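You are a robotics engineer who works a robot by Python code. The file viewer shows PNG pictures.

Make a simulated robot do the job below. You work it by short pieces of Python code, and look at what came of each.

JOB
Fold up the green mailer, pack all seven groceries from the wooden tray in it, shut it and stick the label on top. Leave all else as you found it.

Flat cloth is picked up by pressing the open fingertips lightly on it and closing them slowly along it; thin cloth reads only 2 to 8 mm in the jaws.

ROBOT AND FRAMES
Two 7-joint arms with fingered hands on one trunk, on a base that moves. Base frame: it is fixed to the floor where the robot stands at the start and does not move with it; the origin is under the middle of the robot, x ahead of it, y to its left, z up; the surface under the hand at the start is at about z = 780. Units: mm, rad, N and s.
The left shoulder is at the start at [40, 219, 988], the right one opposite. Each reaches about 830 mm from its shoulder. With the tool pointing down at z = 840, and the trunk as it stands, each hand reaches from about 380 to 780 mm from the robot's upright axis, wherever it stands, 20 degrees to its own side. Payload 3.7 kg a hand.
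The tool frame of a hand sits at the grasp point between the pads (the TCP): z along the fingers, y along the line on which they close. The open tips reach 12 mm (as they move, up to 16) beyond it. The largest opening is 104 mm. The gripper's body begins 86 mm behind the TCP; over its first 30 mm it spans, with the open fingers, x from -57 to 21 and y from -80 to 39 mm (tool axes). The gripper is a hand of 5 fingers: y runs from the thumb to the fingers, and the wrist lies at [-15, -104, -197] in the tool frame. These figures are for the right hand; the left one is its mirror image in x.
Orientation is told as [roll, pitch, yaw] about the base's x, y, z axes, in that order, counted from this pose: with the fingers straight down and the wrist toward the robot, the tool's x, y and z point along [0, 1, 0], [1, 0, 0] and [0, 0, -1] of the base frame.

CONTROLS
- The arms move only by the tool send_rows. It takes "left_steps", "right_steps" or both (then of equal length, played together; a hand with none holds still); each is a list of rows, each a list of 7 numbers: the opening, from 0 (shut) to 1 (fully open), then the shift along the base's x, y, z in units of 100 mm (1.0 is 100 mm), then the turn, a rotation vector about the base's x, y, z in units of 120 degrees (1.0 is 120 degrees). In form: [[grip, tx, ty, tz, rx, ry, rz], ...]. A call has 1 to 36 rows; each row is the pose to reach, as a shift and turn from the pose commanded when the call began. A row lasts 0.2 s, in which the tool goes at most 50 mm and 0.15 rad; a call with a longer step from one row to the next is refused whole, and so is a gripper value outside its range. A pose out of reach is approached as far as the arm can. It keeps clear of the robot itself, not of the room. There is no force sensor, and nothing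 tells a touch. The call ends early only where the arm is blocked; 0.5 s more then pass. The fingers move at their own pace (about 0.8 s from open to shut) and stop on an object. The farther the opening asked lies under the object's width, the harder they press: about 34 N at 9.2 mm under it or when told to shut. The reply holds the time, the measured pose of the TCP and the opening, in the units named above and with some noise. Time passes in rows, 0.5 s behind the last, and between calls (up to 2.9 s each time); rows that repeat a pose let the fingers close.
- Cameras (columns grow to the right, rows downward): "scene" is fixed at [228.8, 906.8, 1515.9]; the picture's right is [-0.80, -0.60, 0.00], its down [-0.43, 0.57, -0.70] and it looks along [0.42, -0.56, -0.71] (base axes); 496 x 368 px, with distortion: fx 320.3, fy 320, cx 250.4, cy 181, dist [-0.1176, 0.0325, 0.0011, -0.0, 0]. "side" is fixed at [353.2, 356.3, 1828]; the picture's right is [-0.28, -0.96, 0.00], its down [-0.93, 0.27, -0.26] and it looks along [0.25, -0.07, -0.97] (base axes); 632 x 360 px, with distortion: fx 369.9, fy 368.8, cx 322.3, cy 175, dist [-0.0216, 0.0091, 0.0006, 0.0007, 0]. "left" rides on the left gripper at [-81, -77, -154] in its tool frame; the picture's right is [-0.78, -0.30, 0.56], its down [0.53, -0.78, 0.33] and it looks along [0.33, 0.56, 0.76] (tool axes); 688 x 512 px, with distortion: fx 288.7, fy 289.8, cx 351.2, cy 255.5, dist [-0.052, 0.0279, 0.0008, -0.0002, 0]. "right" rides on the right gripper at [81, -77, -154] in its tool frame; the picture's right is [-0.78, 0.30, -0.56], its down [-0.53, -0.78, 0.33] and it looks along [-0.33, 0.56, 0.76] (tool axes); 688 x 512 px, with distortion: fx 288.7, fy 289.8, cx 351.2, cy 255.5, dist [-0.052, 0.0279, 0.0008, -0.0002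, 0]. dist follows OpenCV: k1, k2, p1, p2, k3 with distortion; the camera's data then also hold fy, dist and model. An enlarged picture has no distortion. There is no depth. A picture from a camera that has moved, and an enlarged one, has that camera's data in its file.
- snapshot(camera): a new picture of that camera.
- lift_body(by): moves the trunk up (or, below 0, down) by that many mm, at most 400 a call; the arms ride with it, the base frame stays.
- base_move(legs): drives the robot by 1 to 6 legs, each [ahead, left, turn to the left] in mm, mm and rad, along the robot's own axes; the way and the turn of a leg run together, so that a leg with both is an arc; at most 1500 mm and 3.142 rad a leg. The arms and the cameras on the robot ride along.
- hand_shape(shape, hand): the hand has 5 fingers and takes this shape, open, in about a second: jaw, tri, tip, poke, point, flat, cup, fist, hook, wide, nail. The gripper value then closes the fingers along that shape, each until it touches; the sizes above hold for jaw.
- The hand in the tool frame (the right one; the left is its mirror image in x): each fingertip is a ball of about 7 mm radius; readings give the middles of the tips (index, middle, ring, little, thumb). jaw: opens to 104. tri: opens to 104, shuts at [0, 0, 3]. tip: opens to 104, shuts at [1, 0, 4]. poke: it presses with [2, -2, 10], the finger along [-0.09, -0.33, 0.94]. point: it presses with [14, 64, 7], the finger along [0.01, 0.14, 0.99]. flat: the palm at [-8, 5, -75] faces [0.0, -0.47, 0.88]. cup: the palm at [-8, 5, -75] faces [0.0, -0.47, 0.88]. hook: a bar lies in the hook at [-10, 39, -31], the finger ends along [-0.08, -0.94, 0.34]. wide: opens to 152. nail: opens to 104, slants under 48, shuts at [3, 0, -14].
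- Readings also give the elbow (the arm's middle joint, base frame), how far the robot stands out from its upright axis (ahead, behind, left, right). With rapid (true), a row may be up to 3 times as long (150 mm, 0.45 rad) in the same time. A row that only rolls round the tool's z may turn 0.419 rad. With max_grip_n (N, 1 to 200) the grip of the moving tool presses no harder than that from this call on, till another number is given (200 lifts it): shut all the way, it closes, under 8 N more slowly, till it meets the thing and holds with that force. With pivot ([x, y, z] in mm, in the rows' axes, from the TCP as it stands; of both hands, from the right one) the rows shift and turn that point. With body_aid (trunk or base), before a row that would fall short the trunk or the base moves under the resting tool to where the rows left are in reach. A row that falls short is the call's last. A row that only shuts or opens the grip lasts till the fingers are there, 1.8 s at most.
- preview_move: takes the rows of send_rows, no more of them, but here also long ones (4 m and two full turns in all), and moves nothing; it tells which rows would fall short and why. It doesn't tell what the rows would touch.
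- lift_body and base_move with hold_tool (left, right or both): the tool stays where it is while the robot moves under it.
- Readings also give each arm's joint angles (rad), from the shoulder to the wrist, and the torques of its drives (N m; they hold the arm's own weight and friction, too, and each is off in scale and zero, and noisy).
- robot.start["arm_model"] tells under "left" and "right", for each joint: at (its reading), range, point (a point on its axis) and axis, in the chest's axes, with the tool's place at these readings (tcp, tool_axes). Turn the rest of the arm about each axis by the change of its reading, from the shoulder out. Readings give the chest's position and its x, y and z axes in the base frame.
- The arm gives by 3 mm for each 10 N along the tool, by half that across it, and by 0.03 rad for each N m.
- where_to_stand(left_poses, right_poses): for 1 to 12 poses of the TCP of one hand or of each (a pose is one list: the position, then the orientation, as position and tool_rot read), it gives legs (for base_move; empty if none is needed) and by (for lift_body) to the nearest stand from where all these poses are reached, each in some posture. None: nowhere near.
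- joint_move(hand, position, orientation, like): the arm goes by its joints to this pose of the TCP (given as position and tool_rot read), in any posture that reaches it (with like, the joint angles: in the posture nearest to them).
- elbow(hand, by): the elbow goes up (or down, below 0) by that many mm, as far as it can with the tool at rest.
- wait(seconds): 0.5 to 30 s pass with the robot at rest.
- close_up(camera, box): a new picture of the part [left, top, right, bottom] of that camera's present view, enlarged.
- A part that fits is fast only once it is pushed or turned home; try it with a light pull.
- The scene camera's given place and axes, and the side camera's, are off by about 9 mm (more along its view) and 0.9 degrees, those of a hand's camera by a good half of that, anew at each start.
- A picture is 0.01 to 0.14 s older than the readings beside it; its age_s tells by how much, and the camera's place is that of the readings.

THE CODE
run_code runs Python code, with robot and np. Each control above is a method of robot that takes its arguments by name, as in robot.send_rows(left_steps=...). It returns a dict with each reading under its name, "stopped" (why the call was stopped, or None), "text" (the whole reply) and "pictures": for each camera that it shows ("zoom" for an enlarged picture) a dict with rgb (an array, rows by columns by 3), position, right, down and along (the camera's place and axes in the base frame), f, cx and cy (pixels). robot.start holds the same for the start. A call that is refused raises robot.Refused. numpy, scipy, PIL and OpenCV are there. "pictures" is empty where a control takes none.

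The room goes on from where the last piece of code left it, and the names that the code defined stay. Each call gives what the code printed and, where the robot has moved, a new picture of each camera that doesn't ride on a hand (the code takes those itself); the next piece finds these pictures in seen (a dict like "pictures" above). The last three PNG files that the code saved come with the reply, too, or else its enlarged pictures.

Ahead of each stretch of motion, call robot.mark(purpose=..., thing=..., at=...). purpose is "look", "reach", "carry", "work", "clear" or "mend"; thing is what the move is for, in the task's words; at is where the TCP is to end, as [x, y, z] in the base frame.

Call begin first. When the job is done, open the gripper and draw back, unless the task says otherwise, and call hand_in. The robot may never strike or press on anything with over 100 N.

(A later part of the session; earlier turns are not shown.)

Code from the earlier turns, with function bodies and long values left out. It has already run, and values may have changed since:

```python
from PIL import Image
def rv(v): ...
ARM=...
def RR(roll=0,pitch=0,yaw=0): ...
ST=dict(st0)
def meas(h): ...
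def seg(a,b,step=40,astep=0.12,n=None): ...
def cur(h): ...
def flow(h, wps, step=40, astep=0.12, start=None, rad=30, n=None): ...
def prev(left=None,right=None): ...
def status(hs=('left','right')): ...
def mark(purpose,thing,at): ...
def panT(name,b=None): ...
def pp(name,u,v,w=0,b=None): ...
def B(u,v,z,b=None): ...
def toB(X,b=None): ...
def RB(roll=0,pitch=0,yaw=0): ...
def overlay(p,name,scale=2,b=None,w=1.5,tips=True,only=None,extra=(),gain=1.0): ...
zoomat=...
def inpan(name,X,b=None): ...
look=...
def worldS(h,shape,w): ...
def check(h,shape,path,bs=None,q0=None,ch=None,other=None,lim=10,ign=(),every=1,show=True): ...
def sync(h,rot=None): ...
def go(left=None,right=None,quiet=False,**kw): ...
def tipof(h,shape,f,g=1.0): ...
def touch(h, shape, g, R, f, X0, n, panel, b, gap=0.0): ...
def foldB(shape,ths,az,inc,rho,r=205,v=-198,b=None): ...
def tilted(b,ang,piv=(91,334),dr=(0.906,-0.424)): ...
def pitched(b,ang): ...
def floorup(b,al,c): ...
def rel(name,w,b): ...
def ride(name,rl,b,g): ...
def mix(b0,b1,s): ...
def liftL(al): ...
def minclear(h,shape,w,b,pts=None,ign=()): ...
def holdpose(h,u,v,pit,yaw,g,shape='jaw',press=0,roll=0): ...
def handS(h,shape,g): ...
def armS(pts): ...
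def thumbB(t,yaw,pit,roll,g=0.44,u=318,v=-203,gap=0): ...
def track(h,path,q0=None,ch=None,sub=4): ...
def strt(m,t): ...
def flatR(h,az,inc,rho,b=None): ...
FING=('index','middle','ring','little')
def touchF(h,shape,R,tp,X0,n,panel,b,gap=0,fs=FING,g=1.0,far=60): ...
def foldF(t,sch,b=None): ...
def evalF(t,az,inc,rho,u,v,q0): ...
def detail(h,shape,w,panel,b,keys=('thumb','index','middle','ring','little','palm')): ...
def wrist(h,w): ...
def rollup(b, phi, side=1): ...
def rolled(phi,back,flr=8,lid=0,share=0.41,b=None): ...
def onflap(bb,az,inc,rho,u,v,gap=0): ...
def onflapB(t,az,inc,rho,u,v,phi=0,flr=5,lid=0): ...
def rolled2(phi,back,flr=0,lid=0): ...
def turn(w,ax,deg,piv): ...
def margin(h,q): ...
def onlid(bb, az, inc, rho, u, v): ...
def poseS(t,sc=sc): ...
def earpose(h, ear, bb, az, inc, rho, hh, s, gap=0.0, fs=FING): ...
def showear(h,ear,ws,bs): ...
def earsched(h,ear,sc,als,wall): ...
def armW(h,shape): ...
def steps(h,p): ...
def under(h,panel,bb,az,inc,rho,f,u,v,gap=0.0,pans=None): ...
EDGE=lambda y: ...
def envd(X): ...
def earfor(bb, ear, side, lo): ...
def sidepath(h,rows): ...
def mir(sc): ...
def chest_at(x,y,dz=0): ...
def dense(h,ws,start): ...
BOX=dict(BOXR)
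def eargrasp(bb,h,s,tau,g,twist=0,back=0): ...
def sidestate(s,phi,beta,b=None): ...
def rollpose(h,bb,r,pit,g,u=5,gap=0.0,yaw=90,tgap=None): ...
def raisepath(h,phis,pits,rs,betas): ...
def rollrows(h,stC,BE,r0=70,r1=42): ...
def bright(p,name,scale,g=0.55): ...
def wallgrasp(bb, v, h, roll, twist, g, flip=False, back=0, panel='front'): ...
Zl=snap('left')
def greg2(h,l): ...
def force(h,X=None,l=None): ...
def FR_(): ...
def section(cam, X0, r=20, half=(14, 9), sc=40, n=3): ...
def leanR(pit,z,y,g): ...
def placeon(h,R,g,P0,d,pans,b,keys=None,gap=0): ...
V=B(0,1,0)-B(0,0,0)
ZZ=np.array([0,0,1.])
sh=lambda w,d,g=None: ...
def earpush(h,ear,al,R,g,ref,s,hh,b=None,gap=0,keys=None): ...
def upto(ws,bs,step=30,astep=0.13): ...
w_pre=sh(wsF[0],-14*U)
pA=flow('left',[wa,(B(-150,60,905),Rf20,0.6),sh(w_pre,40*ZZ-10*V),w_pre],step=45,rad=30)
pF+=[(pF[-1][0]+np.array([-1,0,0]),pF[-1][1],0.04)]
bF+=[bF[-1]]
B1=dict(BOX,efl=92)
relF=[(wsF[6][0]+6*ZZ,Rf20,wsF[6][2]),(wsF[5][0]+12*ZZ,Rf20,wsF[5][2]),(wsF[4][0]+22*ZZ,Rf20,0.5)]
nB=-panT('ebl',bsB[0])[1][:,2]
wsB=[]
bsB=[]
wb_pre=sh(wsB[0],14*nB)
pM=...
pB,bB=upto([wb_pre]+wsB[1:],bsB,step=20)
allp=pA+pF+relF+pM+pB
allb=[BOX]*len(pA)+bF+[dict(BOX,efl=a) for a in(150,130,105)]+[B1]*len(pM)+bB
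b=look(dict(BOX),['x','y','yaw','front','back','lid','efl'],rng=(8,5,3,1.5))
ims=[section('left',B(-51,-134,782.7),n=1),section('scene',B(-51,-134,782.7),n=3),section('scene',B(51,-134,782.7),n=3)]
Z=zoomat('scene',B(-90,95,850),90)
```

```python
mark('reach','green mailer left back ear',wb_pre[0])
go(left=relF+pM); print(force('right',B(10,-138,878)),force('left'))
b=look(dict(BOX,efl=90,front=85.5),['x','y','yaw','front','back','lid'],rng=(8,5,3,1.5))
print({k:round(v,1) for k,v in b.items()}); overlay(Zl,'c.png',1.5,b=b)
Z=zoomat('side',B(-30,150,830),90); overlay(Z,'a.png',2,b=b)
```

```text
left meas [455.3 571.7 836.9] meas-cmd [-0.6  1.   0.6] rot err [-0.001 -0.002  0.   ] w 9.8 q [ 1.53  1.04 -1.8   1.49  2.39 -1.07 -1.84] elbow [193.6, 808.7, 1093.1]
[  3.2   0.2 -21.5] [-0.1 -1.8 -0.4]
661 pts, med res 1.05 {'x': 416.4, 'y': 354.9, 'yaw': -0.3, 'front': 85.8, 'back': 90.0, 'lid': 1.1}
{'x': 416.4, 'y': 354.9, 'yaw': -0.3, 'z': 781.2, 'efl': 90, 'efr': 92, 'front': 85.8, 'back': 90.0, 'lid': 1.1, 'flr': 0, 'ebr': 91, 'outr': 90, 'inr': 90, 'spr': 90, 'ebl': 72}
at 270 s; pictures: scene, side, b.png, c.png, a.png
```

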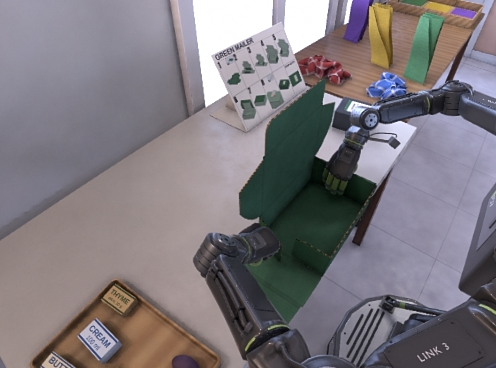

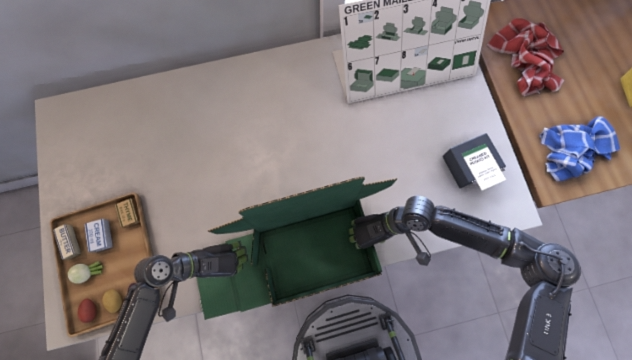

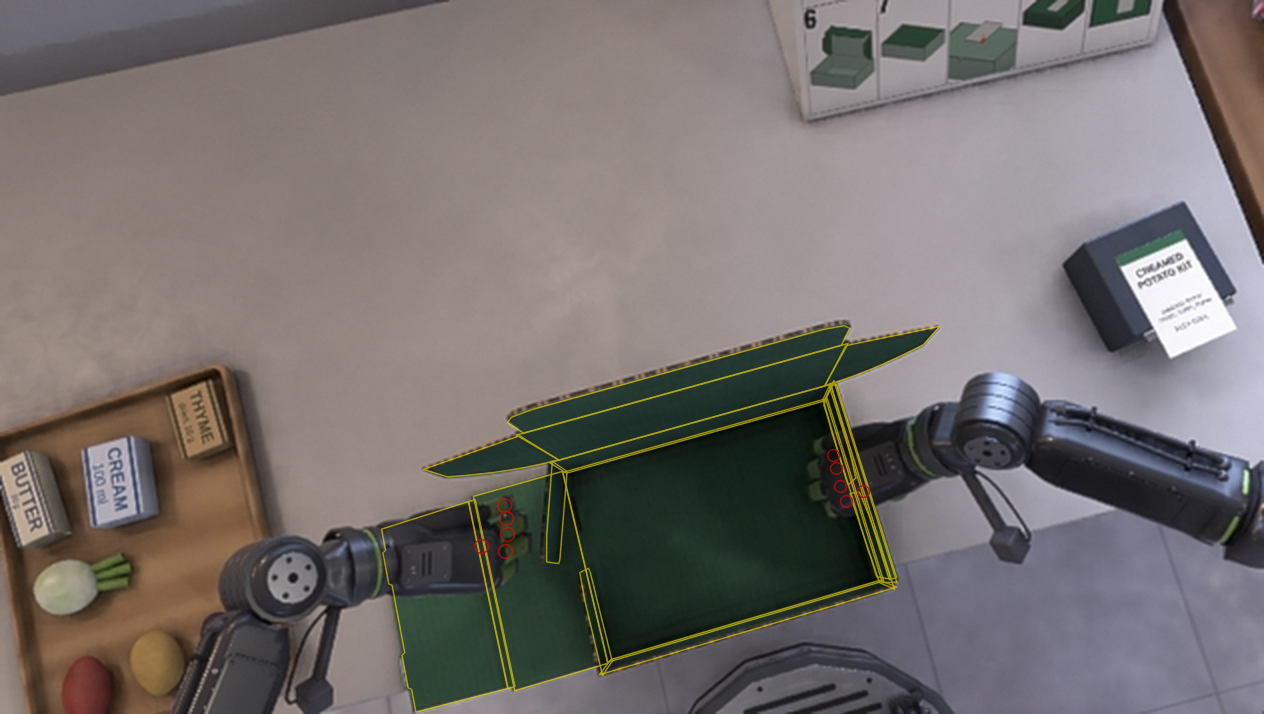

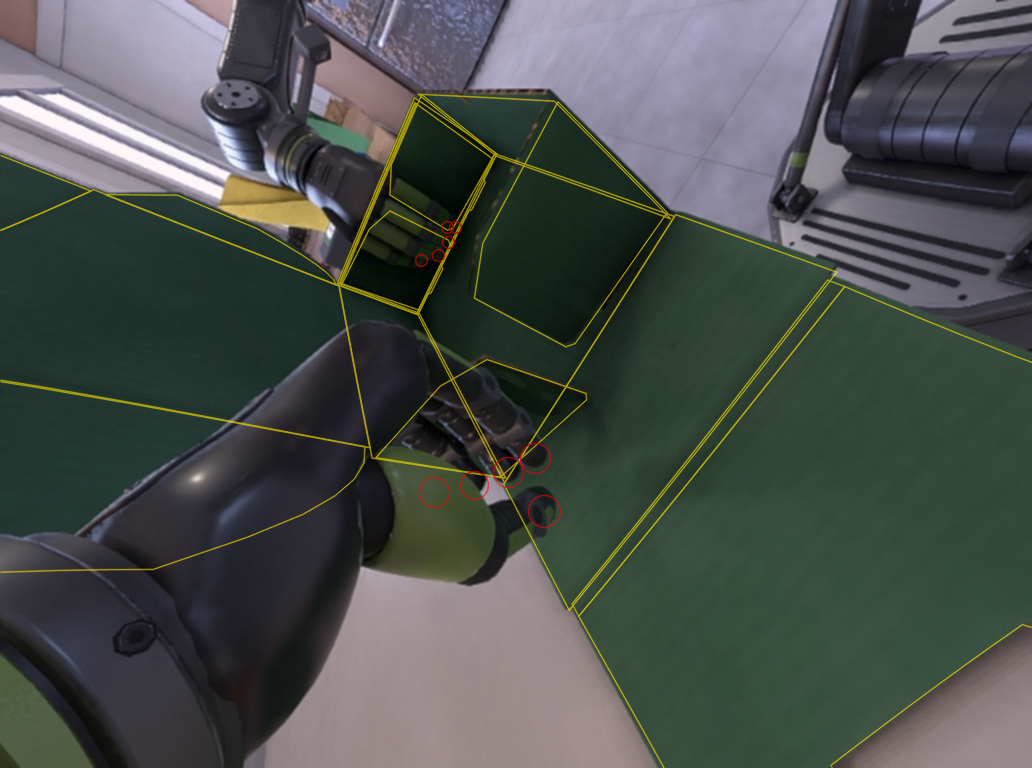

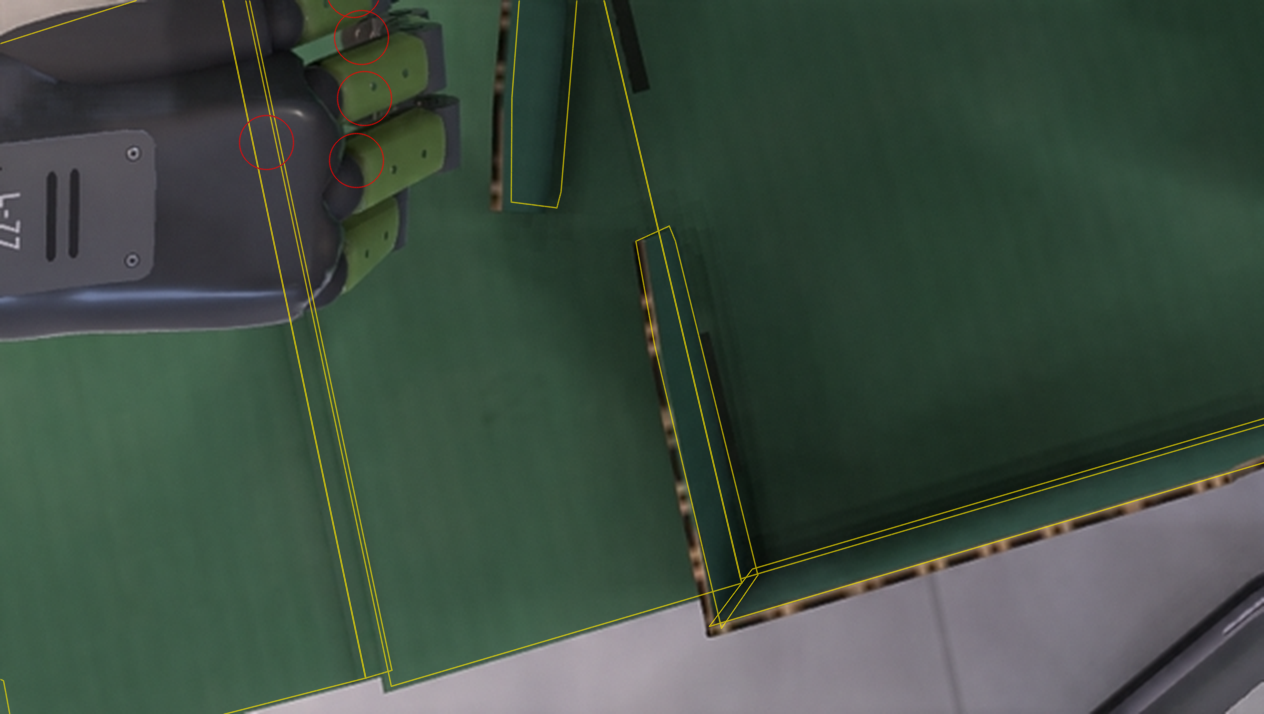

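```python
BOX.update(b); BOX.update(efl=91,ebl=70); U=B(1,0,0)-B(0,0,0); V=B(0,1,0)-B(0,0,0)
wsB=[];bsB=[]
for al,roll,s_ in ((72,16,46),(95,16,44),(120,20,44),(145,28,50),(162,34,56),(174,35,58)):
    w,bb=earpush('left','ebl',al,RB(roll,-6,-110),0.12,'ring',s_,62,b=BOX); wsB.append(w); bsB.append(bb)
pB,bB=upto([cur('left')]+wsB[1:],bsB,step=20); pB+=[sh(pB[-1],5*U)]; bB+=[bB[-1]]
tr=check('left','jaw',pB,bB,other=armW('right','jaw'),ign=('ebl',),lim=12)
Rr=cur('right'); mark('work','green mailer right side wall',meas('right')[0])
go(right=[sh(Rr,(-1,-2.5,-9))],max_grip_n=200,quiet=True)
mark('work','green mailer left back ear',pB[-1][0])
go(left=pB); print(force('right',B(10,-138,878)),force('left'))
b=look(dict(BOX,ebl=170),['x','y','yaw','front','back','lid'],rng=(12,8,5,3,1.5))
print({k:round(v,1) for k,v in b.items()}); overlay(Zl,'c.png',1.5,b=b)
Z=zoomat('side',B(80,100,840),70); bright(Z,'a.png',2)
```

```text
left 11 rows; maxerr 0.0 margin [1.44 1.34 0.76 0.78 0.47 0.95 1.11] elbow z min 1071 end q [ 1.41  0.94 -1.75  1.68  2.3  -0.59 -1.89] 
    [((0.9, 10), ('little', 'back')), ((5.7, 10), ('ring', 'back')), ((5.9, 10), ('little', 'lid')), ((6.1, 4), ('index', 'efl'))]
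left meas [478.8 457.2 827.6] meas-cmd [-4.1 -0.1  1.3] rot err [-0.004 -0.009 -0.005] w 11.1 q [ 1.37  0.94 -1.71  1.69  2.26 -0.6  -1.88] elbow [216.4, 791.7, 1066.4]
[  4.8  -1.  -36.2] [ 4.3 -1.1 -1.6]
655 pts, med res 0.94 {'x': 418.2, 'y': 352.3, 'yaw': -1.1, 'front': 86.6, 'back': 89.1, 'lid': 0.6}
{'x': 418.2, 'y': 352.3, 'yaw': -1.1, 'z': 781.2, 'efl': 91, 'efr': 92, 'front': 86.6, 'back': 89.1, 'lid': 0.6, 'flr': 0, 'ebr': 91, 'outr': 90, 'inr': 90, 'spr': 90, 'ebl': 170}
at 273 s; pictures: scene, side, b.png, c.png, a.png
```

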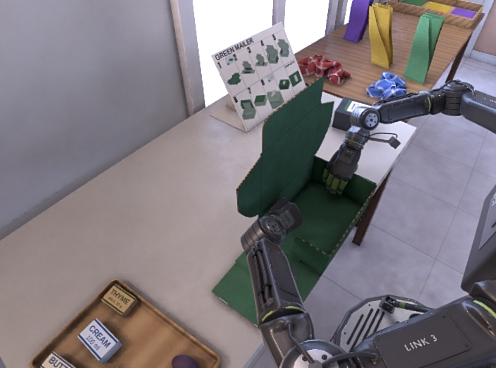

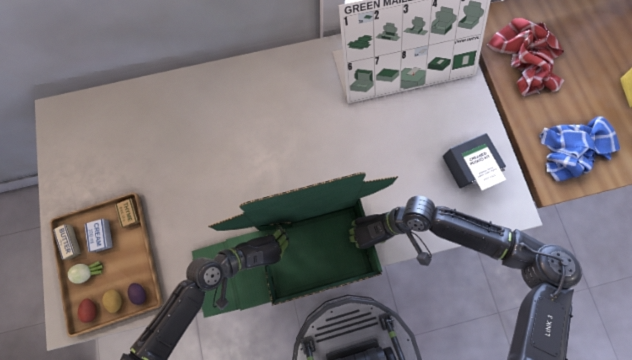

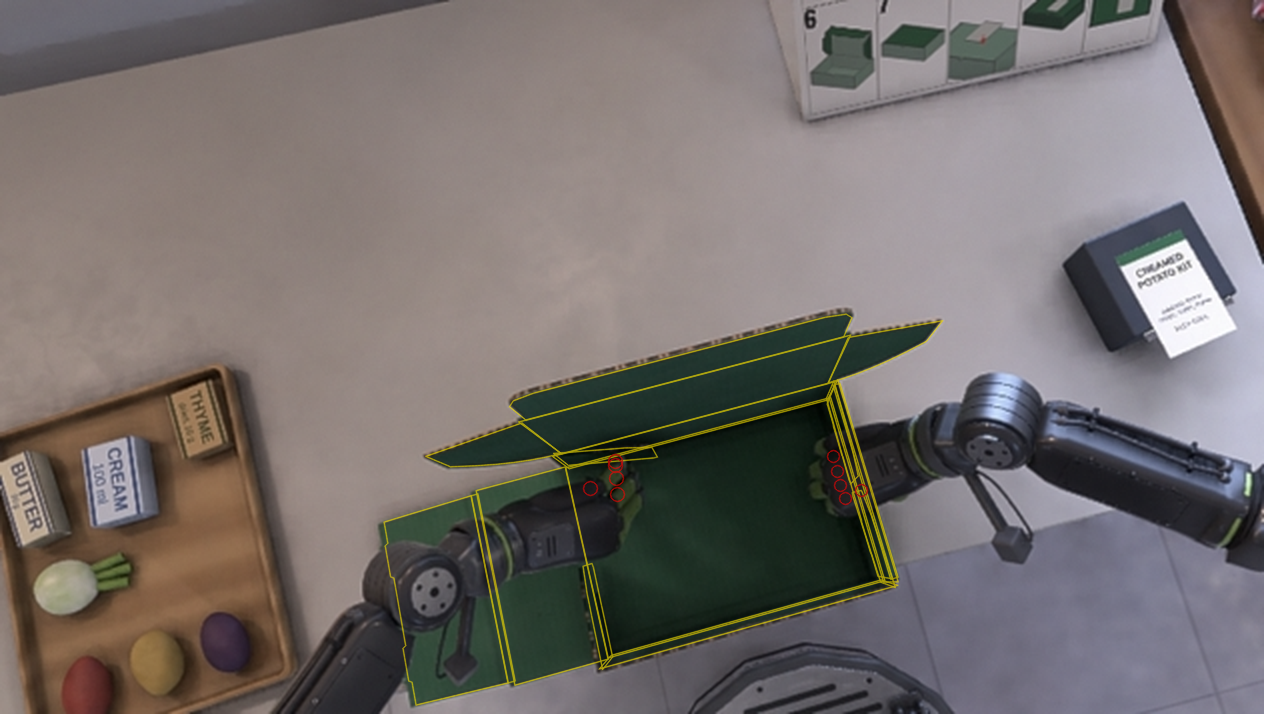

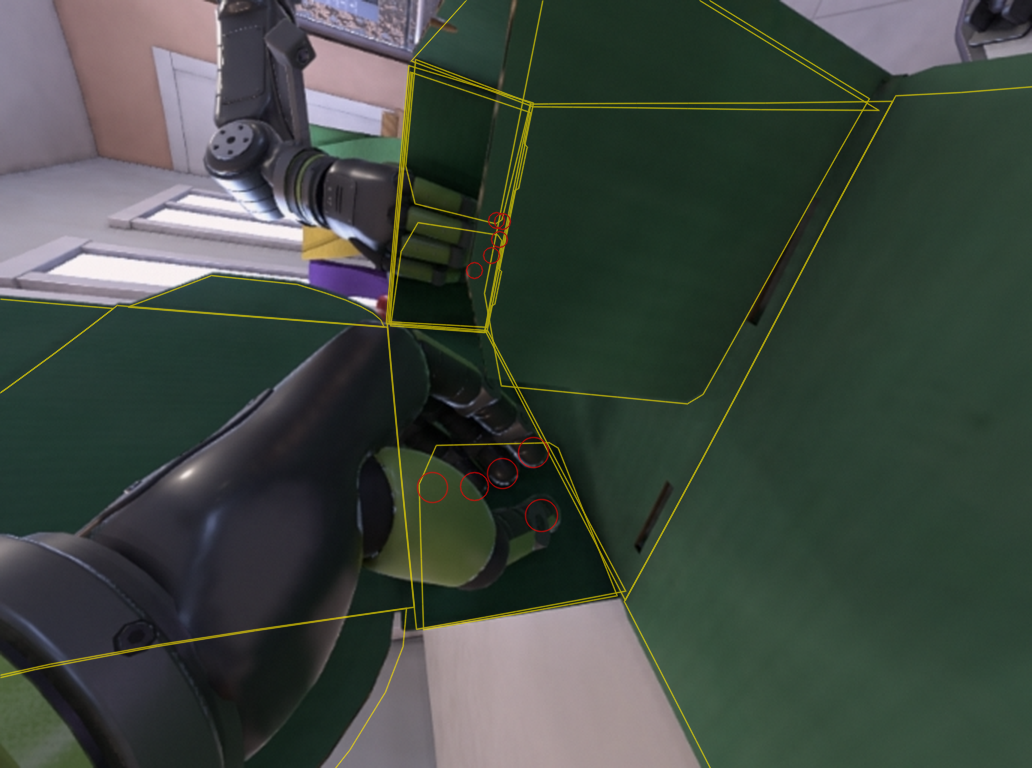

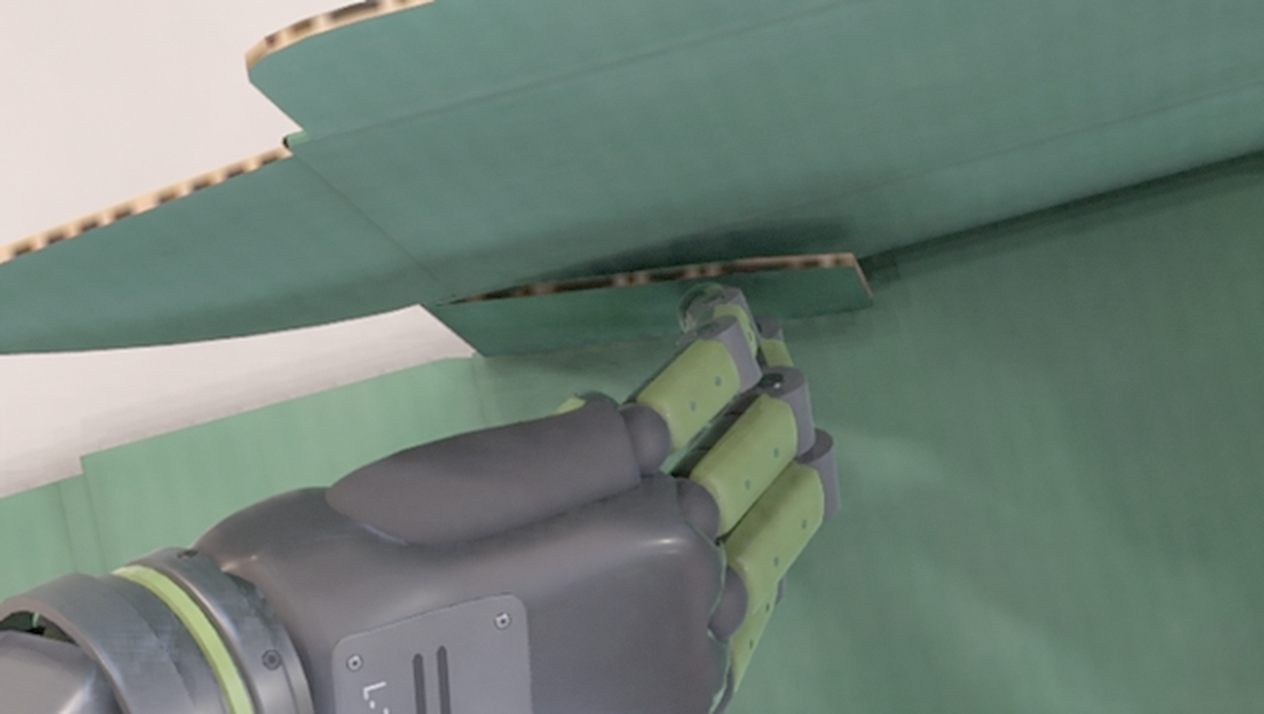

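```python
BOX.update(b); B0=dict(BOX,ebl=90)
def turned(b,piv,dyaw,d=(0,0)):
    Rz=rv([0,0,np.radians(dyaw)]); c=piv+Rz@(np.array([b['x'],b['y'],piv[2]])-piv); return dict(b,x=c[0]+d[0],y=c[1]+d[1],yaw=b['yaw']+dyaw)
pivR=meas('right')[0].copy(); BT=turned(B0,pivR,4.2); print({k:round(BT[k],1) for k in('x','y','yaw')},'overhang',[round(EDGE(B(-96.7,v,0,BT)[1])-B(-96.7,v,0,BT)[0],1) for v in(-143,143,215,330)])
def RBb(b,roll,pit,yaw): return rv([0,0,np.radians(b['yaw'])])@RR(roll,pit,yaw)
def sidelift(b,rows,g=0.12):
    ws=[];bs=[]
    for phi,be,roll,pit,yaw,ut,vt,ref in rows:
        bb=sidestate('l',phi,be,b); R=RBb(b,roll,pit,yaw); pan='outl' if vt<240 else 'inl'; n=panT(pan,bb)[1][:,2]
        ws.append(placeon('left',R,g,pp(pan,ut,vt,0,bb)-R@tipof('left','jaw',ref,g)-n*30,n,['outl','spl','inl'],bb)); bs.append(bb)
    return ws,bs
rowsL=[(0,0,45,-10,-105,-78,212,'little'),(15,-2,45,-12,-105,-78,212,'little'),(30,-2,45,-16,-105,-77,212,'little'),(45,-2,44,-21,-103,-75,214,'little'),(60,-1,42,-27,-100,-72,216,'little'),(74,0,37,-32,-98,-64,220,'little'),(85,0,27,-34,-96,-42,226,'little'),(90,3,16,-32,-93,-10,250,'little'),(90.5,12,6,-27,-91,10,285,'little')]
wsL,bsL=sidelift(BT,rowsL)
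for w,bb,r in zip(wsL,bsL,rowsL):
    d=min([(dd[1],dd[0],p,dd[4]) for p in('outl','inl') for dd in detail('left','jaw',w,p,bb)]); print(r[:2],toB(w[0],BT).round(0),d,inpan('outl',w[0]+w[1]@tipof('left','jaw','little',.12),bb).round(0))
q0=track('left',seg(cur('left'),wsL[0]))[-1][0]
P_,B_=upto(wsL,bsL,step=15)
tr=check('left','jaw',[wsL[0]]+P_,[bsL[0]]+B_,q0=q0,other=armW('right','jaw'),lim=8)
print(np.array([t[0] for t in tr])[::3].round(2))
```

```text
{'x': np.float64(408.2), 'y': np.float64(352.6), 'yaw': 3.1} overhang [np.float64(5.0), np.float64(29.1), np.float64(36.0), np.float64(46.9)]
(0, 0) [-96. 226. 702.] (np.float64(-0.1), 'little', 'outl', [-103.0, 213.0, -8.0]) [-78. 212. -38.]
(15, -2) [-96. 232. 722.] (np.float64(-0.2), 'little', 'outl', [-103.0, 222.0, -8.0]) [-78. 212. -37.]
(30, -2) [-96. 229. 744.] (np.float64(-0.0), 'little', 'outl', [-104.0, 234.0, -7.0]) [-77. 212. -34.]
(45, -2) [-96. 218. 771.] (np.float64(-0.1), 'little', 'outl', [-98.0, 240.0, -9.0]) [-75. 214. -27.]
(60, -1) [-95. 200. 792.] (np.float64(-0.2), 'ring', 'outl', [-100.0, 226.0, -9.0]) [-72. 216. -23.]
(74, 0) [-90. 187. 810.] (np.float64(-0.2), 'middle', 'outl', [-102.0, 221.0, -9.0]) [-64. 220. -26.]
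(85, 0) [-74. 174. 828.] (np.float64(-0.2), 'middle', 'inl', [-82.0, 242.0, -10.0]) [-42. 226. -25.]
(90, 3) [-47. 167. 861.] (np.float64(-0.1), 'middle', 'inl', [-39.0, 245.0, -9.0]) [-10. 251. -22.]
(90.5, 12) [-30. 159. 904.] (np.float64(-0.2), 'middle', 'inl', [-21.0, 285.0, -9.0]) [ 10. 288. -10.]
left 20 rows; maxerr 17.6 margin [0.52 1.18 1.63 0.43 0.   1.03 0.05] elbow z min 1019 end q [ 0.64  1.21 -0.71  1.92  2.25 -0.98 -1.25] 
    [((-2.3, 11), ('middle', 'outl')), ((-2.0, 11), ('middle', 'spl')), ((-1.9, 17), ('middle', 'inl')), ((-1.2, 5), ('little', 'outl')), ((-0.8, 17), ('index', 'inl')), ((-0.3, 17), ('index', 'spl')), ((-0.2, 8), ('ring', 'outl')), ((0.1, 16), ('index', 'outl')), ((0.2, 6), ('little', 'spl')), ((0.6, 6), ('little', 'inl')), ((3.2, 18), ('ring', 'inl')), ((3.3, 9), ('ring', 'spl'))]
[[ 0.08  1.37 -0.93  1.94  2.85 -0.39 -2.95]
 [-0.36  1.37 -0.45  1.96  2.85 -0.49 -2.95]
 [-0.61  1.34 -0.14  2.02  2.86 -0.54 -2.86]
 [-0.58  1.31 -0.11  2.08  2.86 -0.55 -2.67]
 [-0.12  1.34 -0.42  2.04  2.72 -0.62 -2.22]
 [ 0.3   1.29 -0.61  1.98  2.45 -0.76 -1.69]
 [ 0.56  1.24 -0.69  1.95  2.29 -0.92 -1.35]]
at 273 s; pictures: none, as the robot has not moved
```

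```python
res=[]
wmid=(B(-60,260,900,BT),RB(25,-6,-105),0.12)
qm=track('left',seg(cur('left'),wmid))[-1][0]
for roll in(0,15,30,45):
  for pit in(-15,-30,-45,-55):
    for yaw in(-100,-80,-60,-40,-20):
        R=RBb(BT,roll,pit,yaw); S=handS('left','jaw',0.12); tips={k:S[k][-1,:3]@R.T for k in FING}; Ub=B(1,0,0,BT)-B(0,0,0,BT)
        ref=max(tips,key=lambda k:tips[k]@Ub)
        ws,bs=sidelift(BT,[(0,0,roll,pit,yaw,-80,215,ref)])
        if ws[0] is None: continue
        w=ws[0]; depth=-inpan('outl',w[0]+tips[ref],bs[0])[2]
        Sw=worldS('left','jaw',w); A=np.vstack(list(Sw.values())); tb=(envd(A[:,:3])['table']-A[:,3]).min()
        tr=track('left',seg(wmid,sh(w,(-40,0,60)))+seg(sh(w,(-40,0,60)),w),qm); Q=np.array([t[0] for t in tr]); rg=ARM['left']['rg']; mg=np.minimum(Q-rg[:,0],rg[:,1]-Q).min()
        res.append((round(depth,0),roll,pit,yaw,ref,round(tb,0),round(mg,2),round(max(t[1] for t in tr),1),Q[-1].round(2).tolist(),round(np.abs(np.diff(Q,axis=0)).max(),2)))
for r in sorted(res):
    if r[5]>4 and r[6]>0.12 and r[7]<1 and r[0]<34: print(r)
```

```text
at 273 s; pictures: none, as the robot has not moved
```

```python
for r in sorted(res):
    if r[0]<40: print(r)
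print(ARM['left']['rg'])
```

```text
(np.float64(35.0), 45, -55, -100, 'little', np.float64(12.0), np.float64(0.0), np.float64(175.1), [1.9, 2.08, -2.57, 2.11, 2.86, -0.83, -2.54], np.float64(0.56))
(np.float64(36.0), 45, -55, -60, 'ring', np.float64(12.0), np.float64(0.0), np.float64(196.7), [1.89, 2.46, -2.55, 2.27, 2.86, -0.54, -2.74], np.float64(0.32))
(np.float64(37.0), 45, -30, -80, 'little', np.float64(12.0), np.float64(0.0), np.float64(142.2), [1.74, 2.08, -2.57, 2.29, 2.86, -0.35, -2.91], np.float64(0.39))
(np.float64(38.0), 45, -45, -100, 'little', np.float64(12.0), np.float64(0.0), np.float64(152.7), [1.84, 1.95, -2.57, 2.12, 2.86, -0.72, -2.67], np.float64(0.58))
(np.float64(38.0), 45, -30, -100, 'little', np.float64(12.0), np.float64(0.01), np.float64(116.9), [1.72, 1.75, -2.5, 2.14, 2.85, -0.5, -2.73], np.float64(0.39))
(np.float64(38.0), 45, -15, -100, 'little', np.float64(12.0), np.float64(0.01), np.float64(78.1), [1.7, 1.67, -2.56, 2.15, 2.85, -0.33, -2.91], np.float64(0.41))
(np.float64(38.0), 45, -15, -80, 'little', np.float64(12.0), np.float64(0.0), np.float64(115.2), [1.66, 1.93, -2.55, 2.33, 2.86, -0.11, -3.0], np.float64(0.68))
[[-1.15192  2.96706]
 [-0.40143  2.56563]
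 [-2.56563  2.56563]
 [ 0.03491  2.51327]
 [-2.86234  2.86234]
 [-2.00713  2.00713]
 [-3.00197  3.00197]]
at 273 s; pictures: none, as the robot has not moved
```

```python
def sidelift(b,rows):
    ws=[];bs=[]
    for phi,be,roll,pit,yaw,g,ut,vt in rows:
        bb=sidestate('l',phi,be,b); R=RBb(b,roll,pit,yaw); pan='outl' if vt<240 else 'inl'; n=panT(pan,bb)[1][:,2]
        ws.append(placeon('left',R,g,pp(pan,ut,vt,0,bb)-R@tipof('left','jaw','little',g)-n*30,n,['outl','spl','inl'],bb)); bs.append(bb)
    return ws,bs
rowsL=[(0,0,8,-27,-96,1,-76,321),(4,4,8,-27,-96,1,-76,320),(11,9,8,-27,-96,1,-75,318),(20,12,7,-27,-96,1,-66,316),(31,14,6,-27,-96,.95,-45,314),(44,15,4,-27,-95,.85,-15,312),(57,16,2,-27,-94,.7,15,312),(70,18,0,-26,-92,.55,36,314),(82,21,0,-24,-90,.42,45,318)]
wsL,bsL=sidelift(BT,rowsL)
for w,bb,r in zip(wsL,bsL,rowsL):
    d=min([(dd[1],dd[0],p,dd[4]) for p in('outl','inl') for dd in detail('left','jaw',w,p,bb)]); print(r[:2],toB(w[0],BT).round(0),d,[inpan('inl',w[0]+w[1]@tipof('left','jaw',f,w[2]),bb).round(0).tolist() for f in('little','ring','middle')])
stL=[(89,26),(90.5,36),(90.5,48),(90.5,60),(90.5,72),(90,85),(90,100),(90,115),(90,130),(90,145),(90,160),(90,172),(90,180)]
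wsR_,bsR_=rollrows('left',stL,BT)
for w,s in zip(wsR_,stL): print(s,toB(w[0],BT).round(0),round(w[2],2))
pre=[wmid,sh(wsL[0],(-30,25,70)),sh(wsL[0],(-22,18,-8))]
P_,B_=upto(wsL+wsR_,bsL+bsR_,step=15)
pp_=flow('left',pre[1:]+[wsL[0]],start=wmid)
tr=check('left','jaw',pp_+P_,[BT]*len(pp_)+B_,q0=qm,other=armW('right','jaw'),lim=8,ign=[(f,'inl') for f in FING])
print(np.array([t[0] for t in tr])[::4].round(2))
```

```text
(0, 0) [-112.  364.  706.] (np.float64(-0.2), 'ring', 'inl', [-93.0, 339.0, -8.0]) [[-76.0, 321.0, -27.0], [-89.0, 310.0, -45.0], [-106.0, 310.0, -51.0]]
(4, 4) [-112.  366.  728.] (np.float64(-0.1), 'ring', 'inl', [-93.0, 336.0, -10.0]) [[-76.0, 320.0, -24.0], [-89.0, 307.0, -39.0], [-106.0, 306.0, -45.0]]
(11, 9) [-111.  362.  759.] (np.float64(-0.1), 'ring', 'inl', [-92.0, 336.0, -10.0]) [[-75.0, 318.0, -20.0], [-88.0, 302.0, -33.0], [-105.0, 300.0, -38.0]]
(20, 12) [-102.  351.  793.] (np.float64(-0.0), 'ring', 'inl', [-82.0, 336.0, -10.0]) [[-66.0, 316.0, -17.0], [-80.0, 298.0, -25.0], [-96.0, 295.0, -30.0]]
(31, 14) [-82. 335. 824.] (np.float64(-0.1), 'middle', 'inl', [-80.0, 333.0, -10.0]) [[-45.0, 314.0, -20.0], [-59.0, 295.0, -25.0], [-76.0, 291.0, -29.0]]
(44, 15) [-53. 304. 860.] (np.float64(-0.2), 'middle', 'inl', [-49.0, 333.0, -10.0]) [[-15.0, 312.0, -18.0], [-30.0, 294.0, -18.0], [-46.0, 289.0, -20.0]]
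(57, 16) [-25. 265. 891.] (np.float64(-0.1), 'middle', 'inl', [-17.0, 307.0, -9.0]) [[15.0, 312.0, -16.0], [-0.0, 295.0, -13.0], [-17.0, 291.0, -14.0]]
(70, 18) [ -6. 223. 916.] (np.float64(-0.2), 'middle', 'inl', [4.0, 312.0, -9.0]) [[36.0, 314.0, -18.0], [21.0, 300.0, -11.0], [4.0, 296.0, -11.0]]
(82, 21) [  3. 179. 932.] (np.float64(-0.1), 'middle', 'inl', [14.0, 319.0, -9.0]) [[45.0, 318.0, -19.0], [30.0, 306.0, -10.0], [14.0, 302.0, -9.0]]
(89, 26) [ -4. 145. 940.] 0.28
(90.5, 36) [ -4. 134. 933.] 0.34
(90.5, 48) [ -4. 129. 922.] 0.46
(90.5, 60) [ -3. 127. 911.] 0.57
(90.5, 72) [ -3. 125. 898.] 0.63
(90, 85) [ -3. 119. 888.] 0.55
(90, 100) [ -3. 119. 874.] 0.54
(90, 115) [ -4. 120. 863.] 0.5
(90, 130) [ -4. 123. 854.] 0.43
(90, 145) [ -4. 127. 846.] 0.35
(90, 160) [ -5. 132. 840.] 0.24
(90, 172) [ -5. 137. 837.] 0.16
(90, 180) [ -5. 139. 836.] 0.1
left 51 rows; maxerr 0.0 margin [1.44 0.91 0.6  0.51 0.   0.68 0.52] elbow z min 1040 end q [ 1.26  0.98 -1.42  1.8   1.88 -1.07 -0.91] 
    [((0.1, 48), ('thumb', 'outl')), ((1.2, 43), ('thumb', 'spl')), ((1.8, 50), ('index', 'efl')), ((4.7, 50), ('middle', 'ebl')), ((5.7, 46), ('thumb', 'ebl')), ((5.7, 50), ('thumb', 'efl')), ((6.7, 50), ('index', 'outl')), ((6.9, 50), ('ring', 'ebl')), ((7.2, 43), ('thumb', 'inl'))]
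[[ 1.53  1.6  -1.72  2.    2.36 -1.02 -1.86]
 [ 1.35  1.62 -1.97  1.58  2.76 -1.26 -2.32]
 [ 0.6   1.35 -1.38  1.27  2.83 -1.29 -2.45]
 [ 0.65  1.45 -1.35  1.39  2.82 -1.28 -2.36]
 [ 0.72  1.51 -1.31  1.5   2.78 -1.28 -2.22]
 [ 0.81  1.48 -1.24  1.55  2.71 -1.29 -2.01]
 [ 0.91  1.41 -1.19  1.59  2.64 -1.28 -1.79]
 [ 1.01  1.32 -1.16  1.61  2.56 -1.26 -1.59]
 [ 1.1   1.24 -1.16  1.66  2.48 -1.18 -1.39]
 [ 1.17  1.17 -1.18  1.74  2.37 -1.11 -1.21]
 [ 1.22  1.07 -1.24  1.78  2.24 -1.08 -1.1 ]
 [ 1.22  1.   -1.32  1.79  2.08 -1.03 -1.02]
 [ 1.26  0.97 -1.41  1.8   1.9  -1.05 -0.92]]
at 273 s; pictures: none, as the robot has not moved
```

```python
rowsL=[(0,0,2,-27,-91,1,-66,323),(4,4,2,-27,-91,1,-66,321),(11,9,2,-27,-91,1,-65,318),(20,12,2,-27,-91,1,-56,314),(31,14,2,-27,-91,.95,-36,311),(44,15,1,-27,-91,.85,-8,309),(57,16,0,-27,-91,.7,18,309),(70,18,0,-26,-90,.55,36,313),(82,21,0,-24,-90,.42,45,318)]
wsL,bsL=sidelift(BT,rowsL)
for w,bb,r in zip(wsL,bsL,rowsL):
    d=min([(dd[1],dd[0],p,dd[4]) for p in('outl','inl') for dd in detail('left','jaw',w,p,bb)]); print(r[:2],toB(w[0],BT).round(0),d,[inpan('inl',w[0]+w[1]@tipof('left','jaw',f,w[2]),bb).round(0).tolist() for f in('little','ring','middle')])
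# back off from the ear
rel_=[];relb=[]
for al,roll,s_ in ((150,29,54),(125,21,48),(105,16,46)):
    w,bb=earpush('left','ebl',al,RB(roll,-6,-110),0.12,'ring',s_,68,b=BOX); rel_.append(w); relb.append(bb)
pRel,bRel=upto([cur('left')]+rel_,[BOX]+relb,step=20)
w_a=sh(rel_[-1],(-8,30,22)); w_b=(B(-30,300,880,BT),RBb(BT,10,-15,-100),0.6); w_c=sh(wsL[0],(-32,40,75)); w_d=sh(wsL[0],(-14,26,-6))
pOut=flow('left',[w_a,w_b,w_c,w_d],start=pRel[-1],step=42,rad=30)
allp=pRel+pOut+[sh(wsL[0],(0,0,-5))]
tr=check('left','jaw',allp,bRel+[B0]*4+[BT]*(len(pOut)-3),other=armW('right','jaw'),lim=12,ign=('ebl',)); steps('left',allp)
P_,B_=upto(wsL,bsL,step=25)
prev(left=allp+P_)
```

```text
(0, 0) [-108.  365.  709.] (np.float64(-0.0), 'ring', 'inl', [-82.0, 340.0, -7.0]) [[-66.0, 323.0, -28.0], [-81.0, 312.0, -44.0], [-97.0, 311.0, -49.0]]
(4, 4) [-108.  366.  730.] (np.float64(-0.1), 'ring', 'inl', [-82.0, 336.0, -10.0]) [[-66.0, 321.0, -26.0], [-81.0, 308.0, -40.0], [-97.0, 306.0, -44.0]]
(11, 9) [-107.  362.  760.] (np.float64(-0.0), 'middle', 'inl', [-99.0, 330.0, -5.0]) [[-65.0, 318.0, -24.0], [-80.0, 302.0, -35.0], [-96.0, 300.0, -39.0]]
(20, 12) [-98. 353. 788.] (np.float64(-0.1), 'middle', 'inl', [-90.0, 330.0, -10.0]) [[-56.0, 314.0, -26.0], [-71.0, 296.0, -34.0], [-87.0, 293.0, -37.0]]
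(31, 14) [-78. 333. 822.] (np.float64(-0.0), 'middle', 'inl', [-70.0, 330.0, -10.0]) [[-36.0, 311.0, -23.0], [-51.0, 292.0, -26.0], [-67.0, 288.0, -29.0]]
(44, 15) [-50. 302. 858.] (np.float64(-0.2), 'middle', 'inl', [-41.0, 331.0, -10.0]) [[-8.0, 309.0, -20.0], [-23.0, 291.0, -19.0], [-40.0, 287.0, -21.0]]
(57, 16) [-24. 264. 889.] (np.float64(-0.0), 'middle', 'inl', [-14.0, 305.0, -9.0]) [[18.0, 309.0, -18.0], [3.0, 293.0, -14.0], [-14.0, 289.0, -14.0]]
(70, 18) [ -7. 223. 915.] (np.float64(-0.1), 'middle', 'inl', [4.0, 311.0, -9.0]) [[36.0, 313.0, -19.0], [21.0, 299.0, -12.0], [4.0, 295.0, -11.0]]
(82, 21) [  3. 179. 932.] (np.float64(-0.1), 'middle', 'inl', [14.0, 319.0, -9.0]) [[45.0, 318.0, -19.0], [30.0, 306.0, -10.0], [14.0, 302.0, -9.0]]
left 18 rows; maxerr 0.0 margin [1.43 1.   0.62 0.82 0.   0.62 0.6 ] elbow z min 1038 end q [ 0.69  1.32 -1.48  1.23  2.84 -1.3  -2.35] 
    [((2.6, 17), ('middle', 'inl')), ((3.9, 17), ('ring', 'inl')), ((7.6, 3), ('index', 'efl')), ((8.1, 17), ('little', 'table')), ((8.4, 17), ('little', 'inl')), ((10.6, 17), ('palm', 'table'))]
steps [14, 14, 14, 14, 18, 23, 38, 38, 38, 38, 38, 38, 38, 38, 37, 38, 15, 30] [0.05, 0.05, 0.07, 0.07, 0.09, 0.0, 0.05, 0.08, 0.08, 0.08, 0.06, 0.06, 0.06, 0.06, 0.03, 0.0, 0.0, 0.0]
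every row is in reach
at 273 s; pictures: scene, side
```

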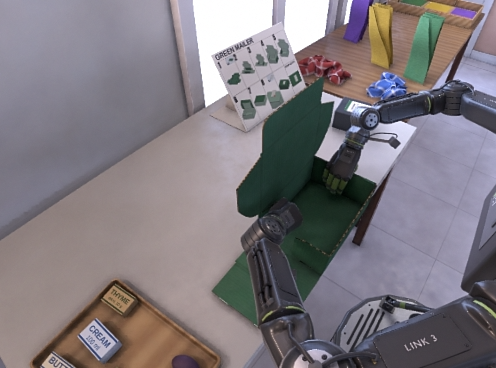

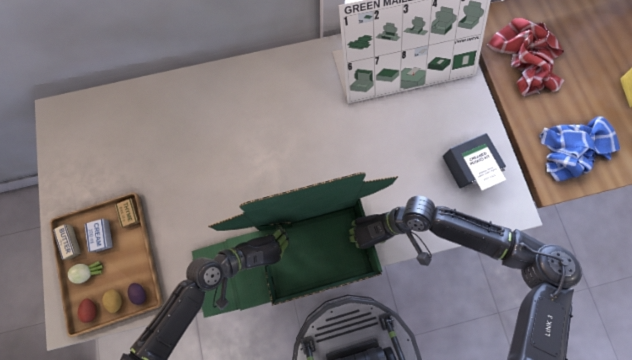

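```python
Rr=cur('right'); Pm=meas('right')[0]; print(Rr[0],Pm)
Ru=(Pm+np.array([-0.5,-0.5,0.5]),Rr[1],0.0); Rt=(Ru[0],rv([0,0,np.radians(4.6)])@Rr[1],0.0); Rp_=sh(Rt,(-1,-3.5,-15))
pL=pRel+pOut[:-3]
pR=[Rr]*7+[seg(Rr,Ru,n=2)[0],Ru]+seg(Ru,Rt,n=3)+seg(Rt,Rp_,n=2)
mark('reach','green mailer left side wall',wsL[0][0])
go(left=pL,right=pR); print(force('right',B(10,-138,878)),force('left'))
b=look(dict(BT),['x','y','yaw','front','back','lid'],rng=(12,8,5,3,1.5))
print({k:round(v,1) for k,v in b.items()}); overlay(Zl,'c.png',1.5,b=b)
Z=zoomat('side',B(0,150,830),110); overlay(Z,'a.png',2,b=b)
```

```text
[407.5 209.5 774. ] [409.3 215.8 792.8]
left meas [258.5 743.3 789.7] meas-cmd [-1.4  1.7 -1.2] rot err [ 0.003 -0.009 -0.   ] w 95.5 q [ 1.26  1.58 -1.9   1.44  2.79 -1.37 -2.24] elbow [28.4, 860.7, 1097.1]
right meas [409.7 216.8 794.7] meas-cmd [ 1.9  5.  16.4] rot err [ 0.002 -0.006  0.008] w 8.3 q [ 1.18  0.79 -1.41  1.69  1.79 -1.03 -0.96] elbow [232.8, -104.2, 1020.2]
[  2.6   0.6 -29.7] [ 0.1 -1.5 -0.8]
760 pts, med res 0.91 {'x': 420.4, 'y': 354.4, 'yaw': -1.5, 'front': 86.2, 'back': 88.0, 'lid': 1.5}
{'x': 420.4, 'y': 354.4, 'yaw': -1.5, 'z': 781.2, 'efl': 91, 'efr': 92, 'front': 86.2, 'back': 88.0, 'lid': 1.5, 'flr': 0, 'ebr': 91, 'outr': 90, 'inr': 90, 'spr': 90, 'ebl': 90}
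at 277 s; pictures: scene, side, b.png, c.png, a.png
```

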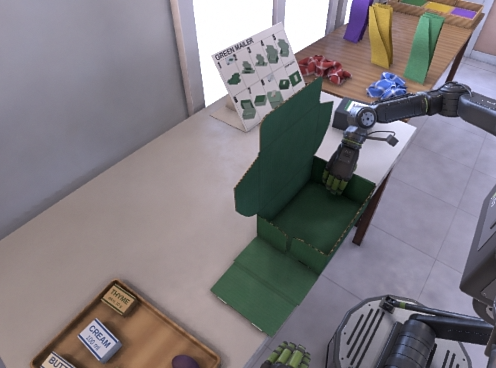

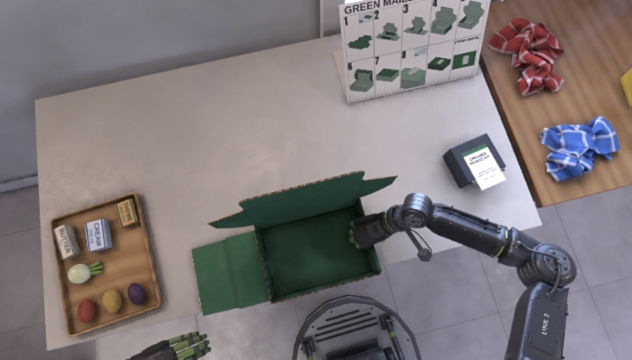

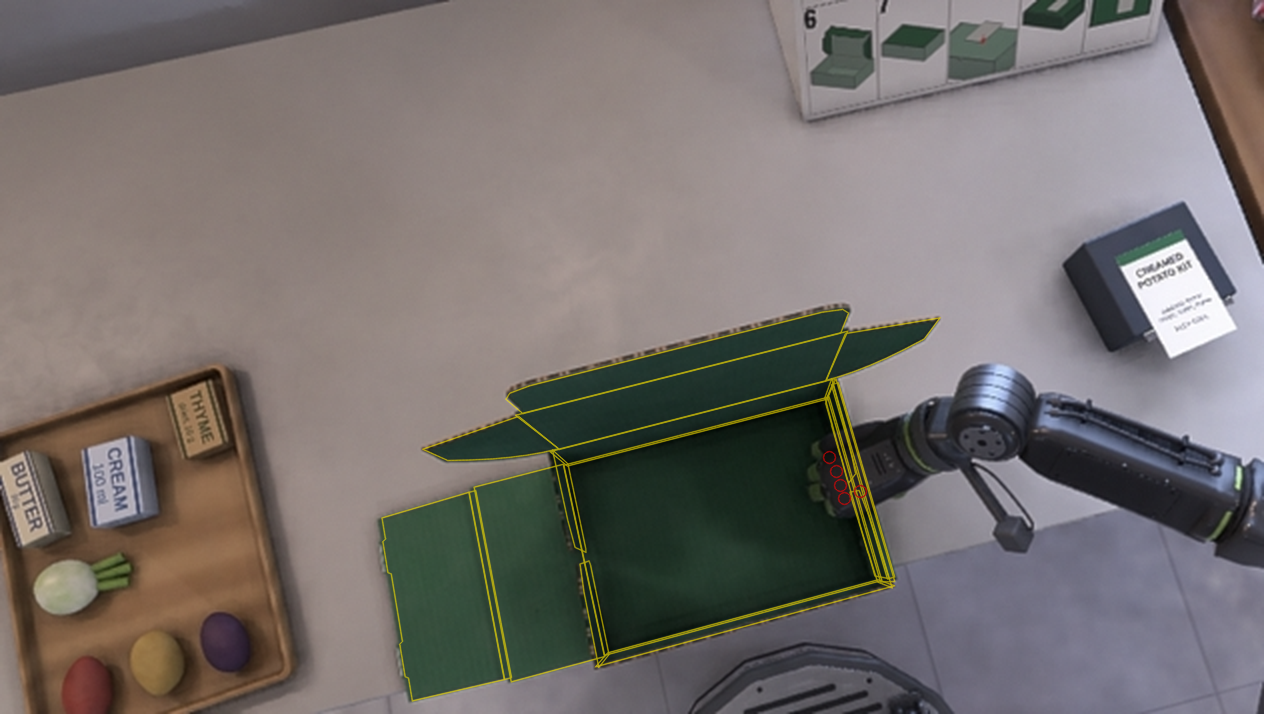

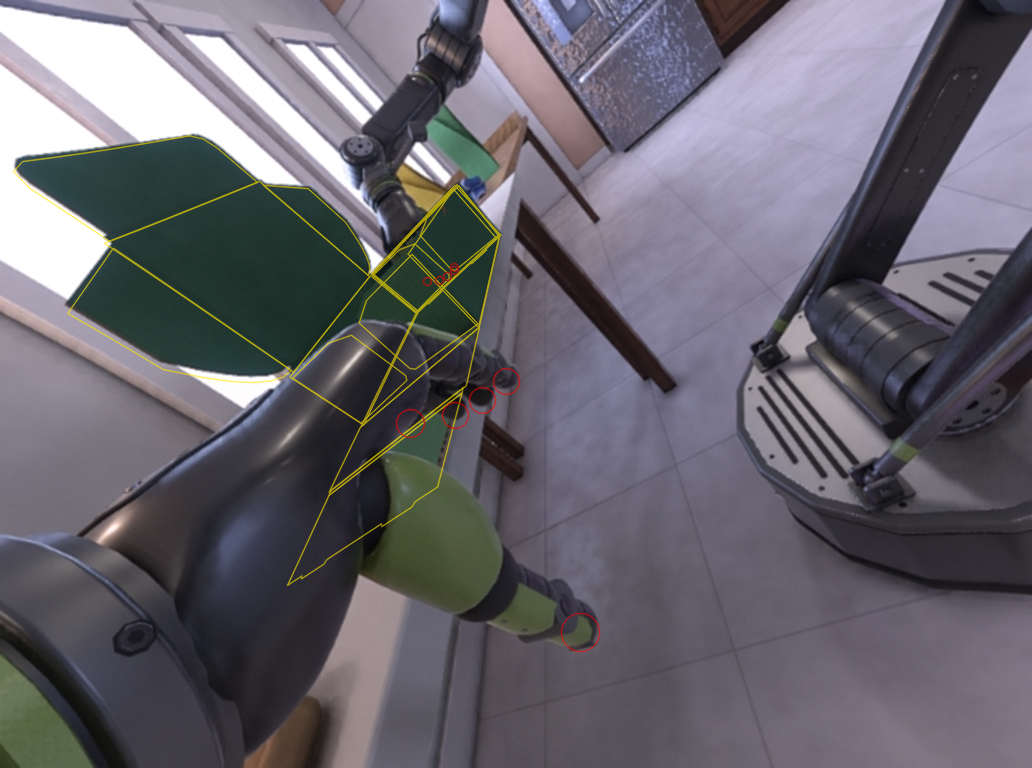

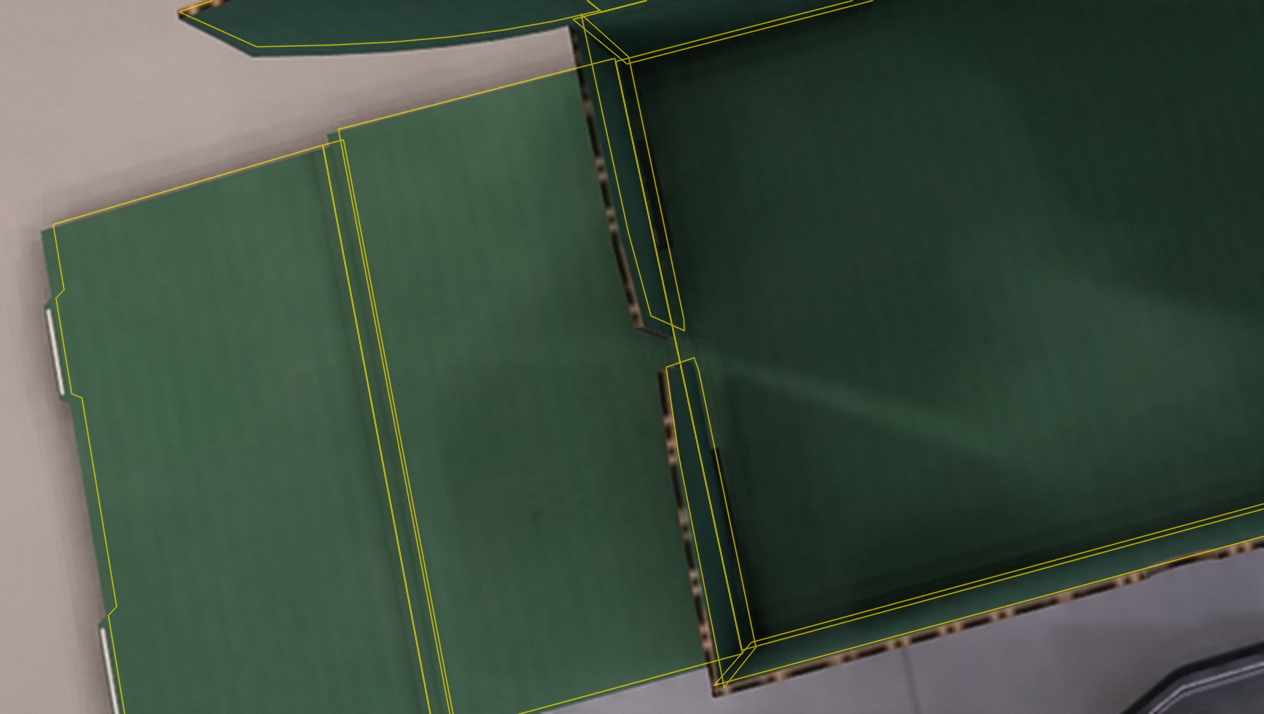

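```python
b=look(dict(b,roll=0,outl=0,ebl=88),['x','y','yaw','roll','front','back','lid','outl'],rng=(8,5,3,1.5),hand=False)
print({k:round(v,1) for k,v in b.items()})
Z=zoomat('scene',B(0,280,790),110); overlay(Z,'a.png',2,b=b)
Z3=zoomat('right',B(-30,-140,850),90); overlay(Z3,'c.png',1.4,b=b); print(ST['right_fingertips'])
```

```text
538 pts, med res 0.52 {'x': 421.1, 'y': 355.0, 'yaw': -1.2, 'roll': 0.6, 'front': 86.8, 'back': 88.2, 'lid': 1.4, 'outl': 0.2}
{'x': 421.1, 'y': 355.0, 'yaw': -1.2, 'z': 781.2, 'efl': 91, 'efr': 92, 'front': 86.8, 'back': 88.2, 'lid': 1.4, 'flr': 0, 'ebr': 91, 'outr': 90, 'inr': 90, 'spr': 90, 'ebl': 88, 'roll': 0.6, 'outl': 0.2}
[[1.5, 10.3, 2.1], [-12.1, 9.0, 2.2], [-26.8, 7.0, -1.2], [-41.9, 9.3, -13.5], [1.1, -8.0, 1.0]]
at 277 s; pictures: b.png, a.png, c.png
```

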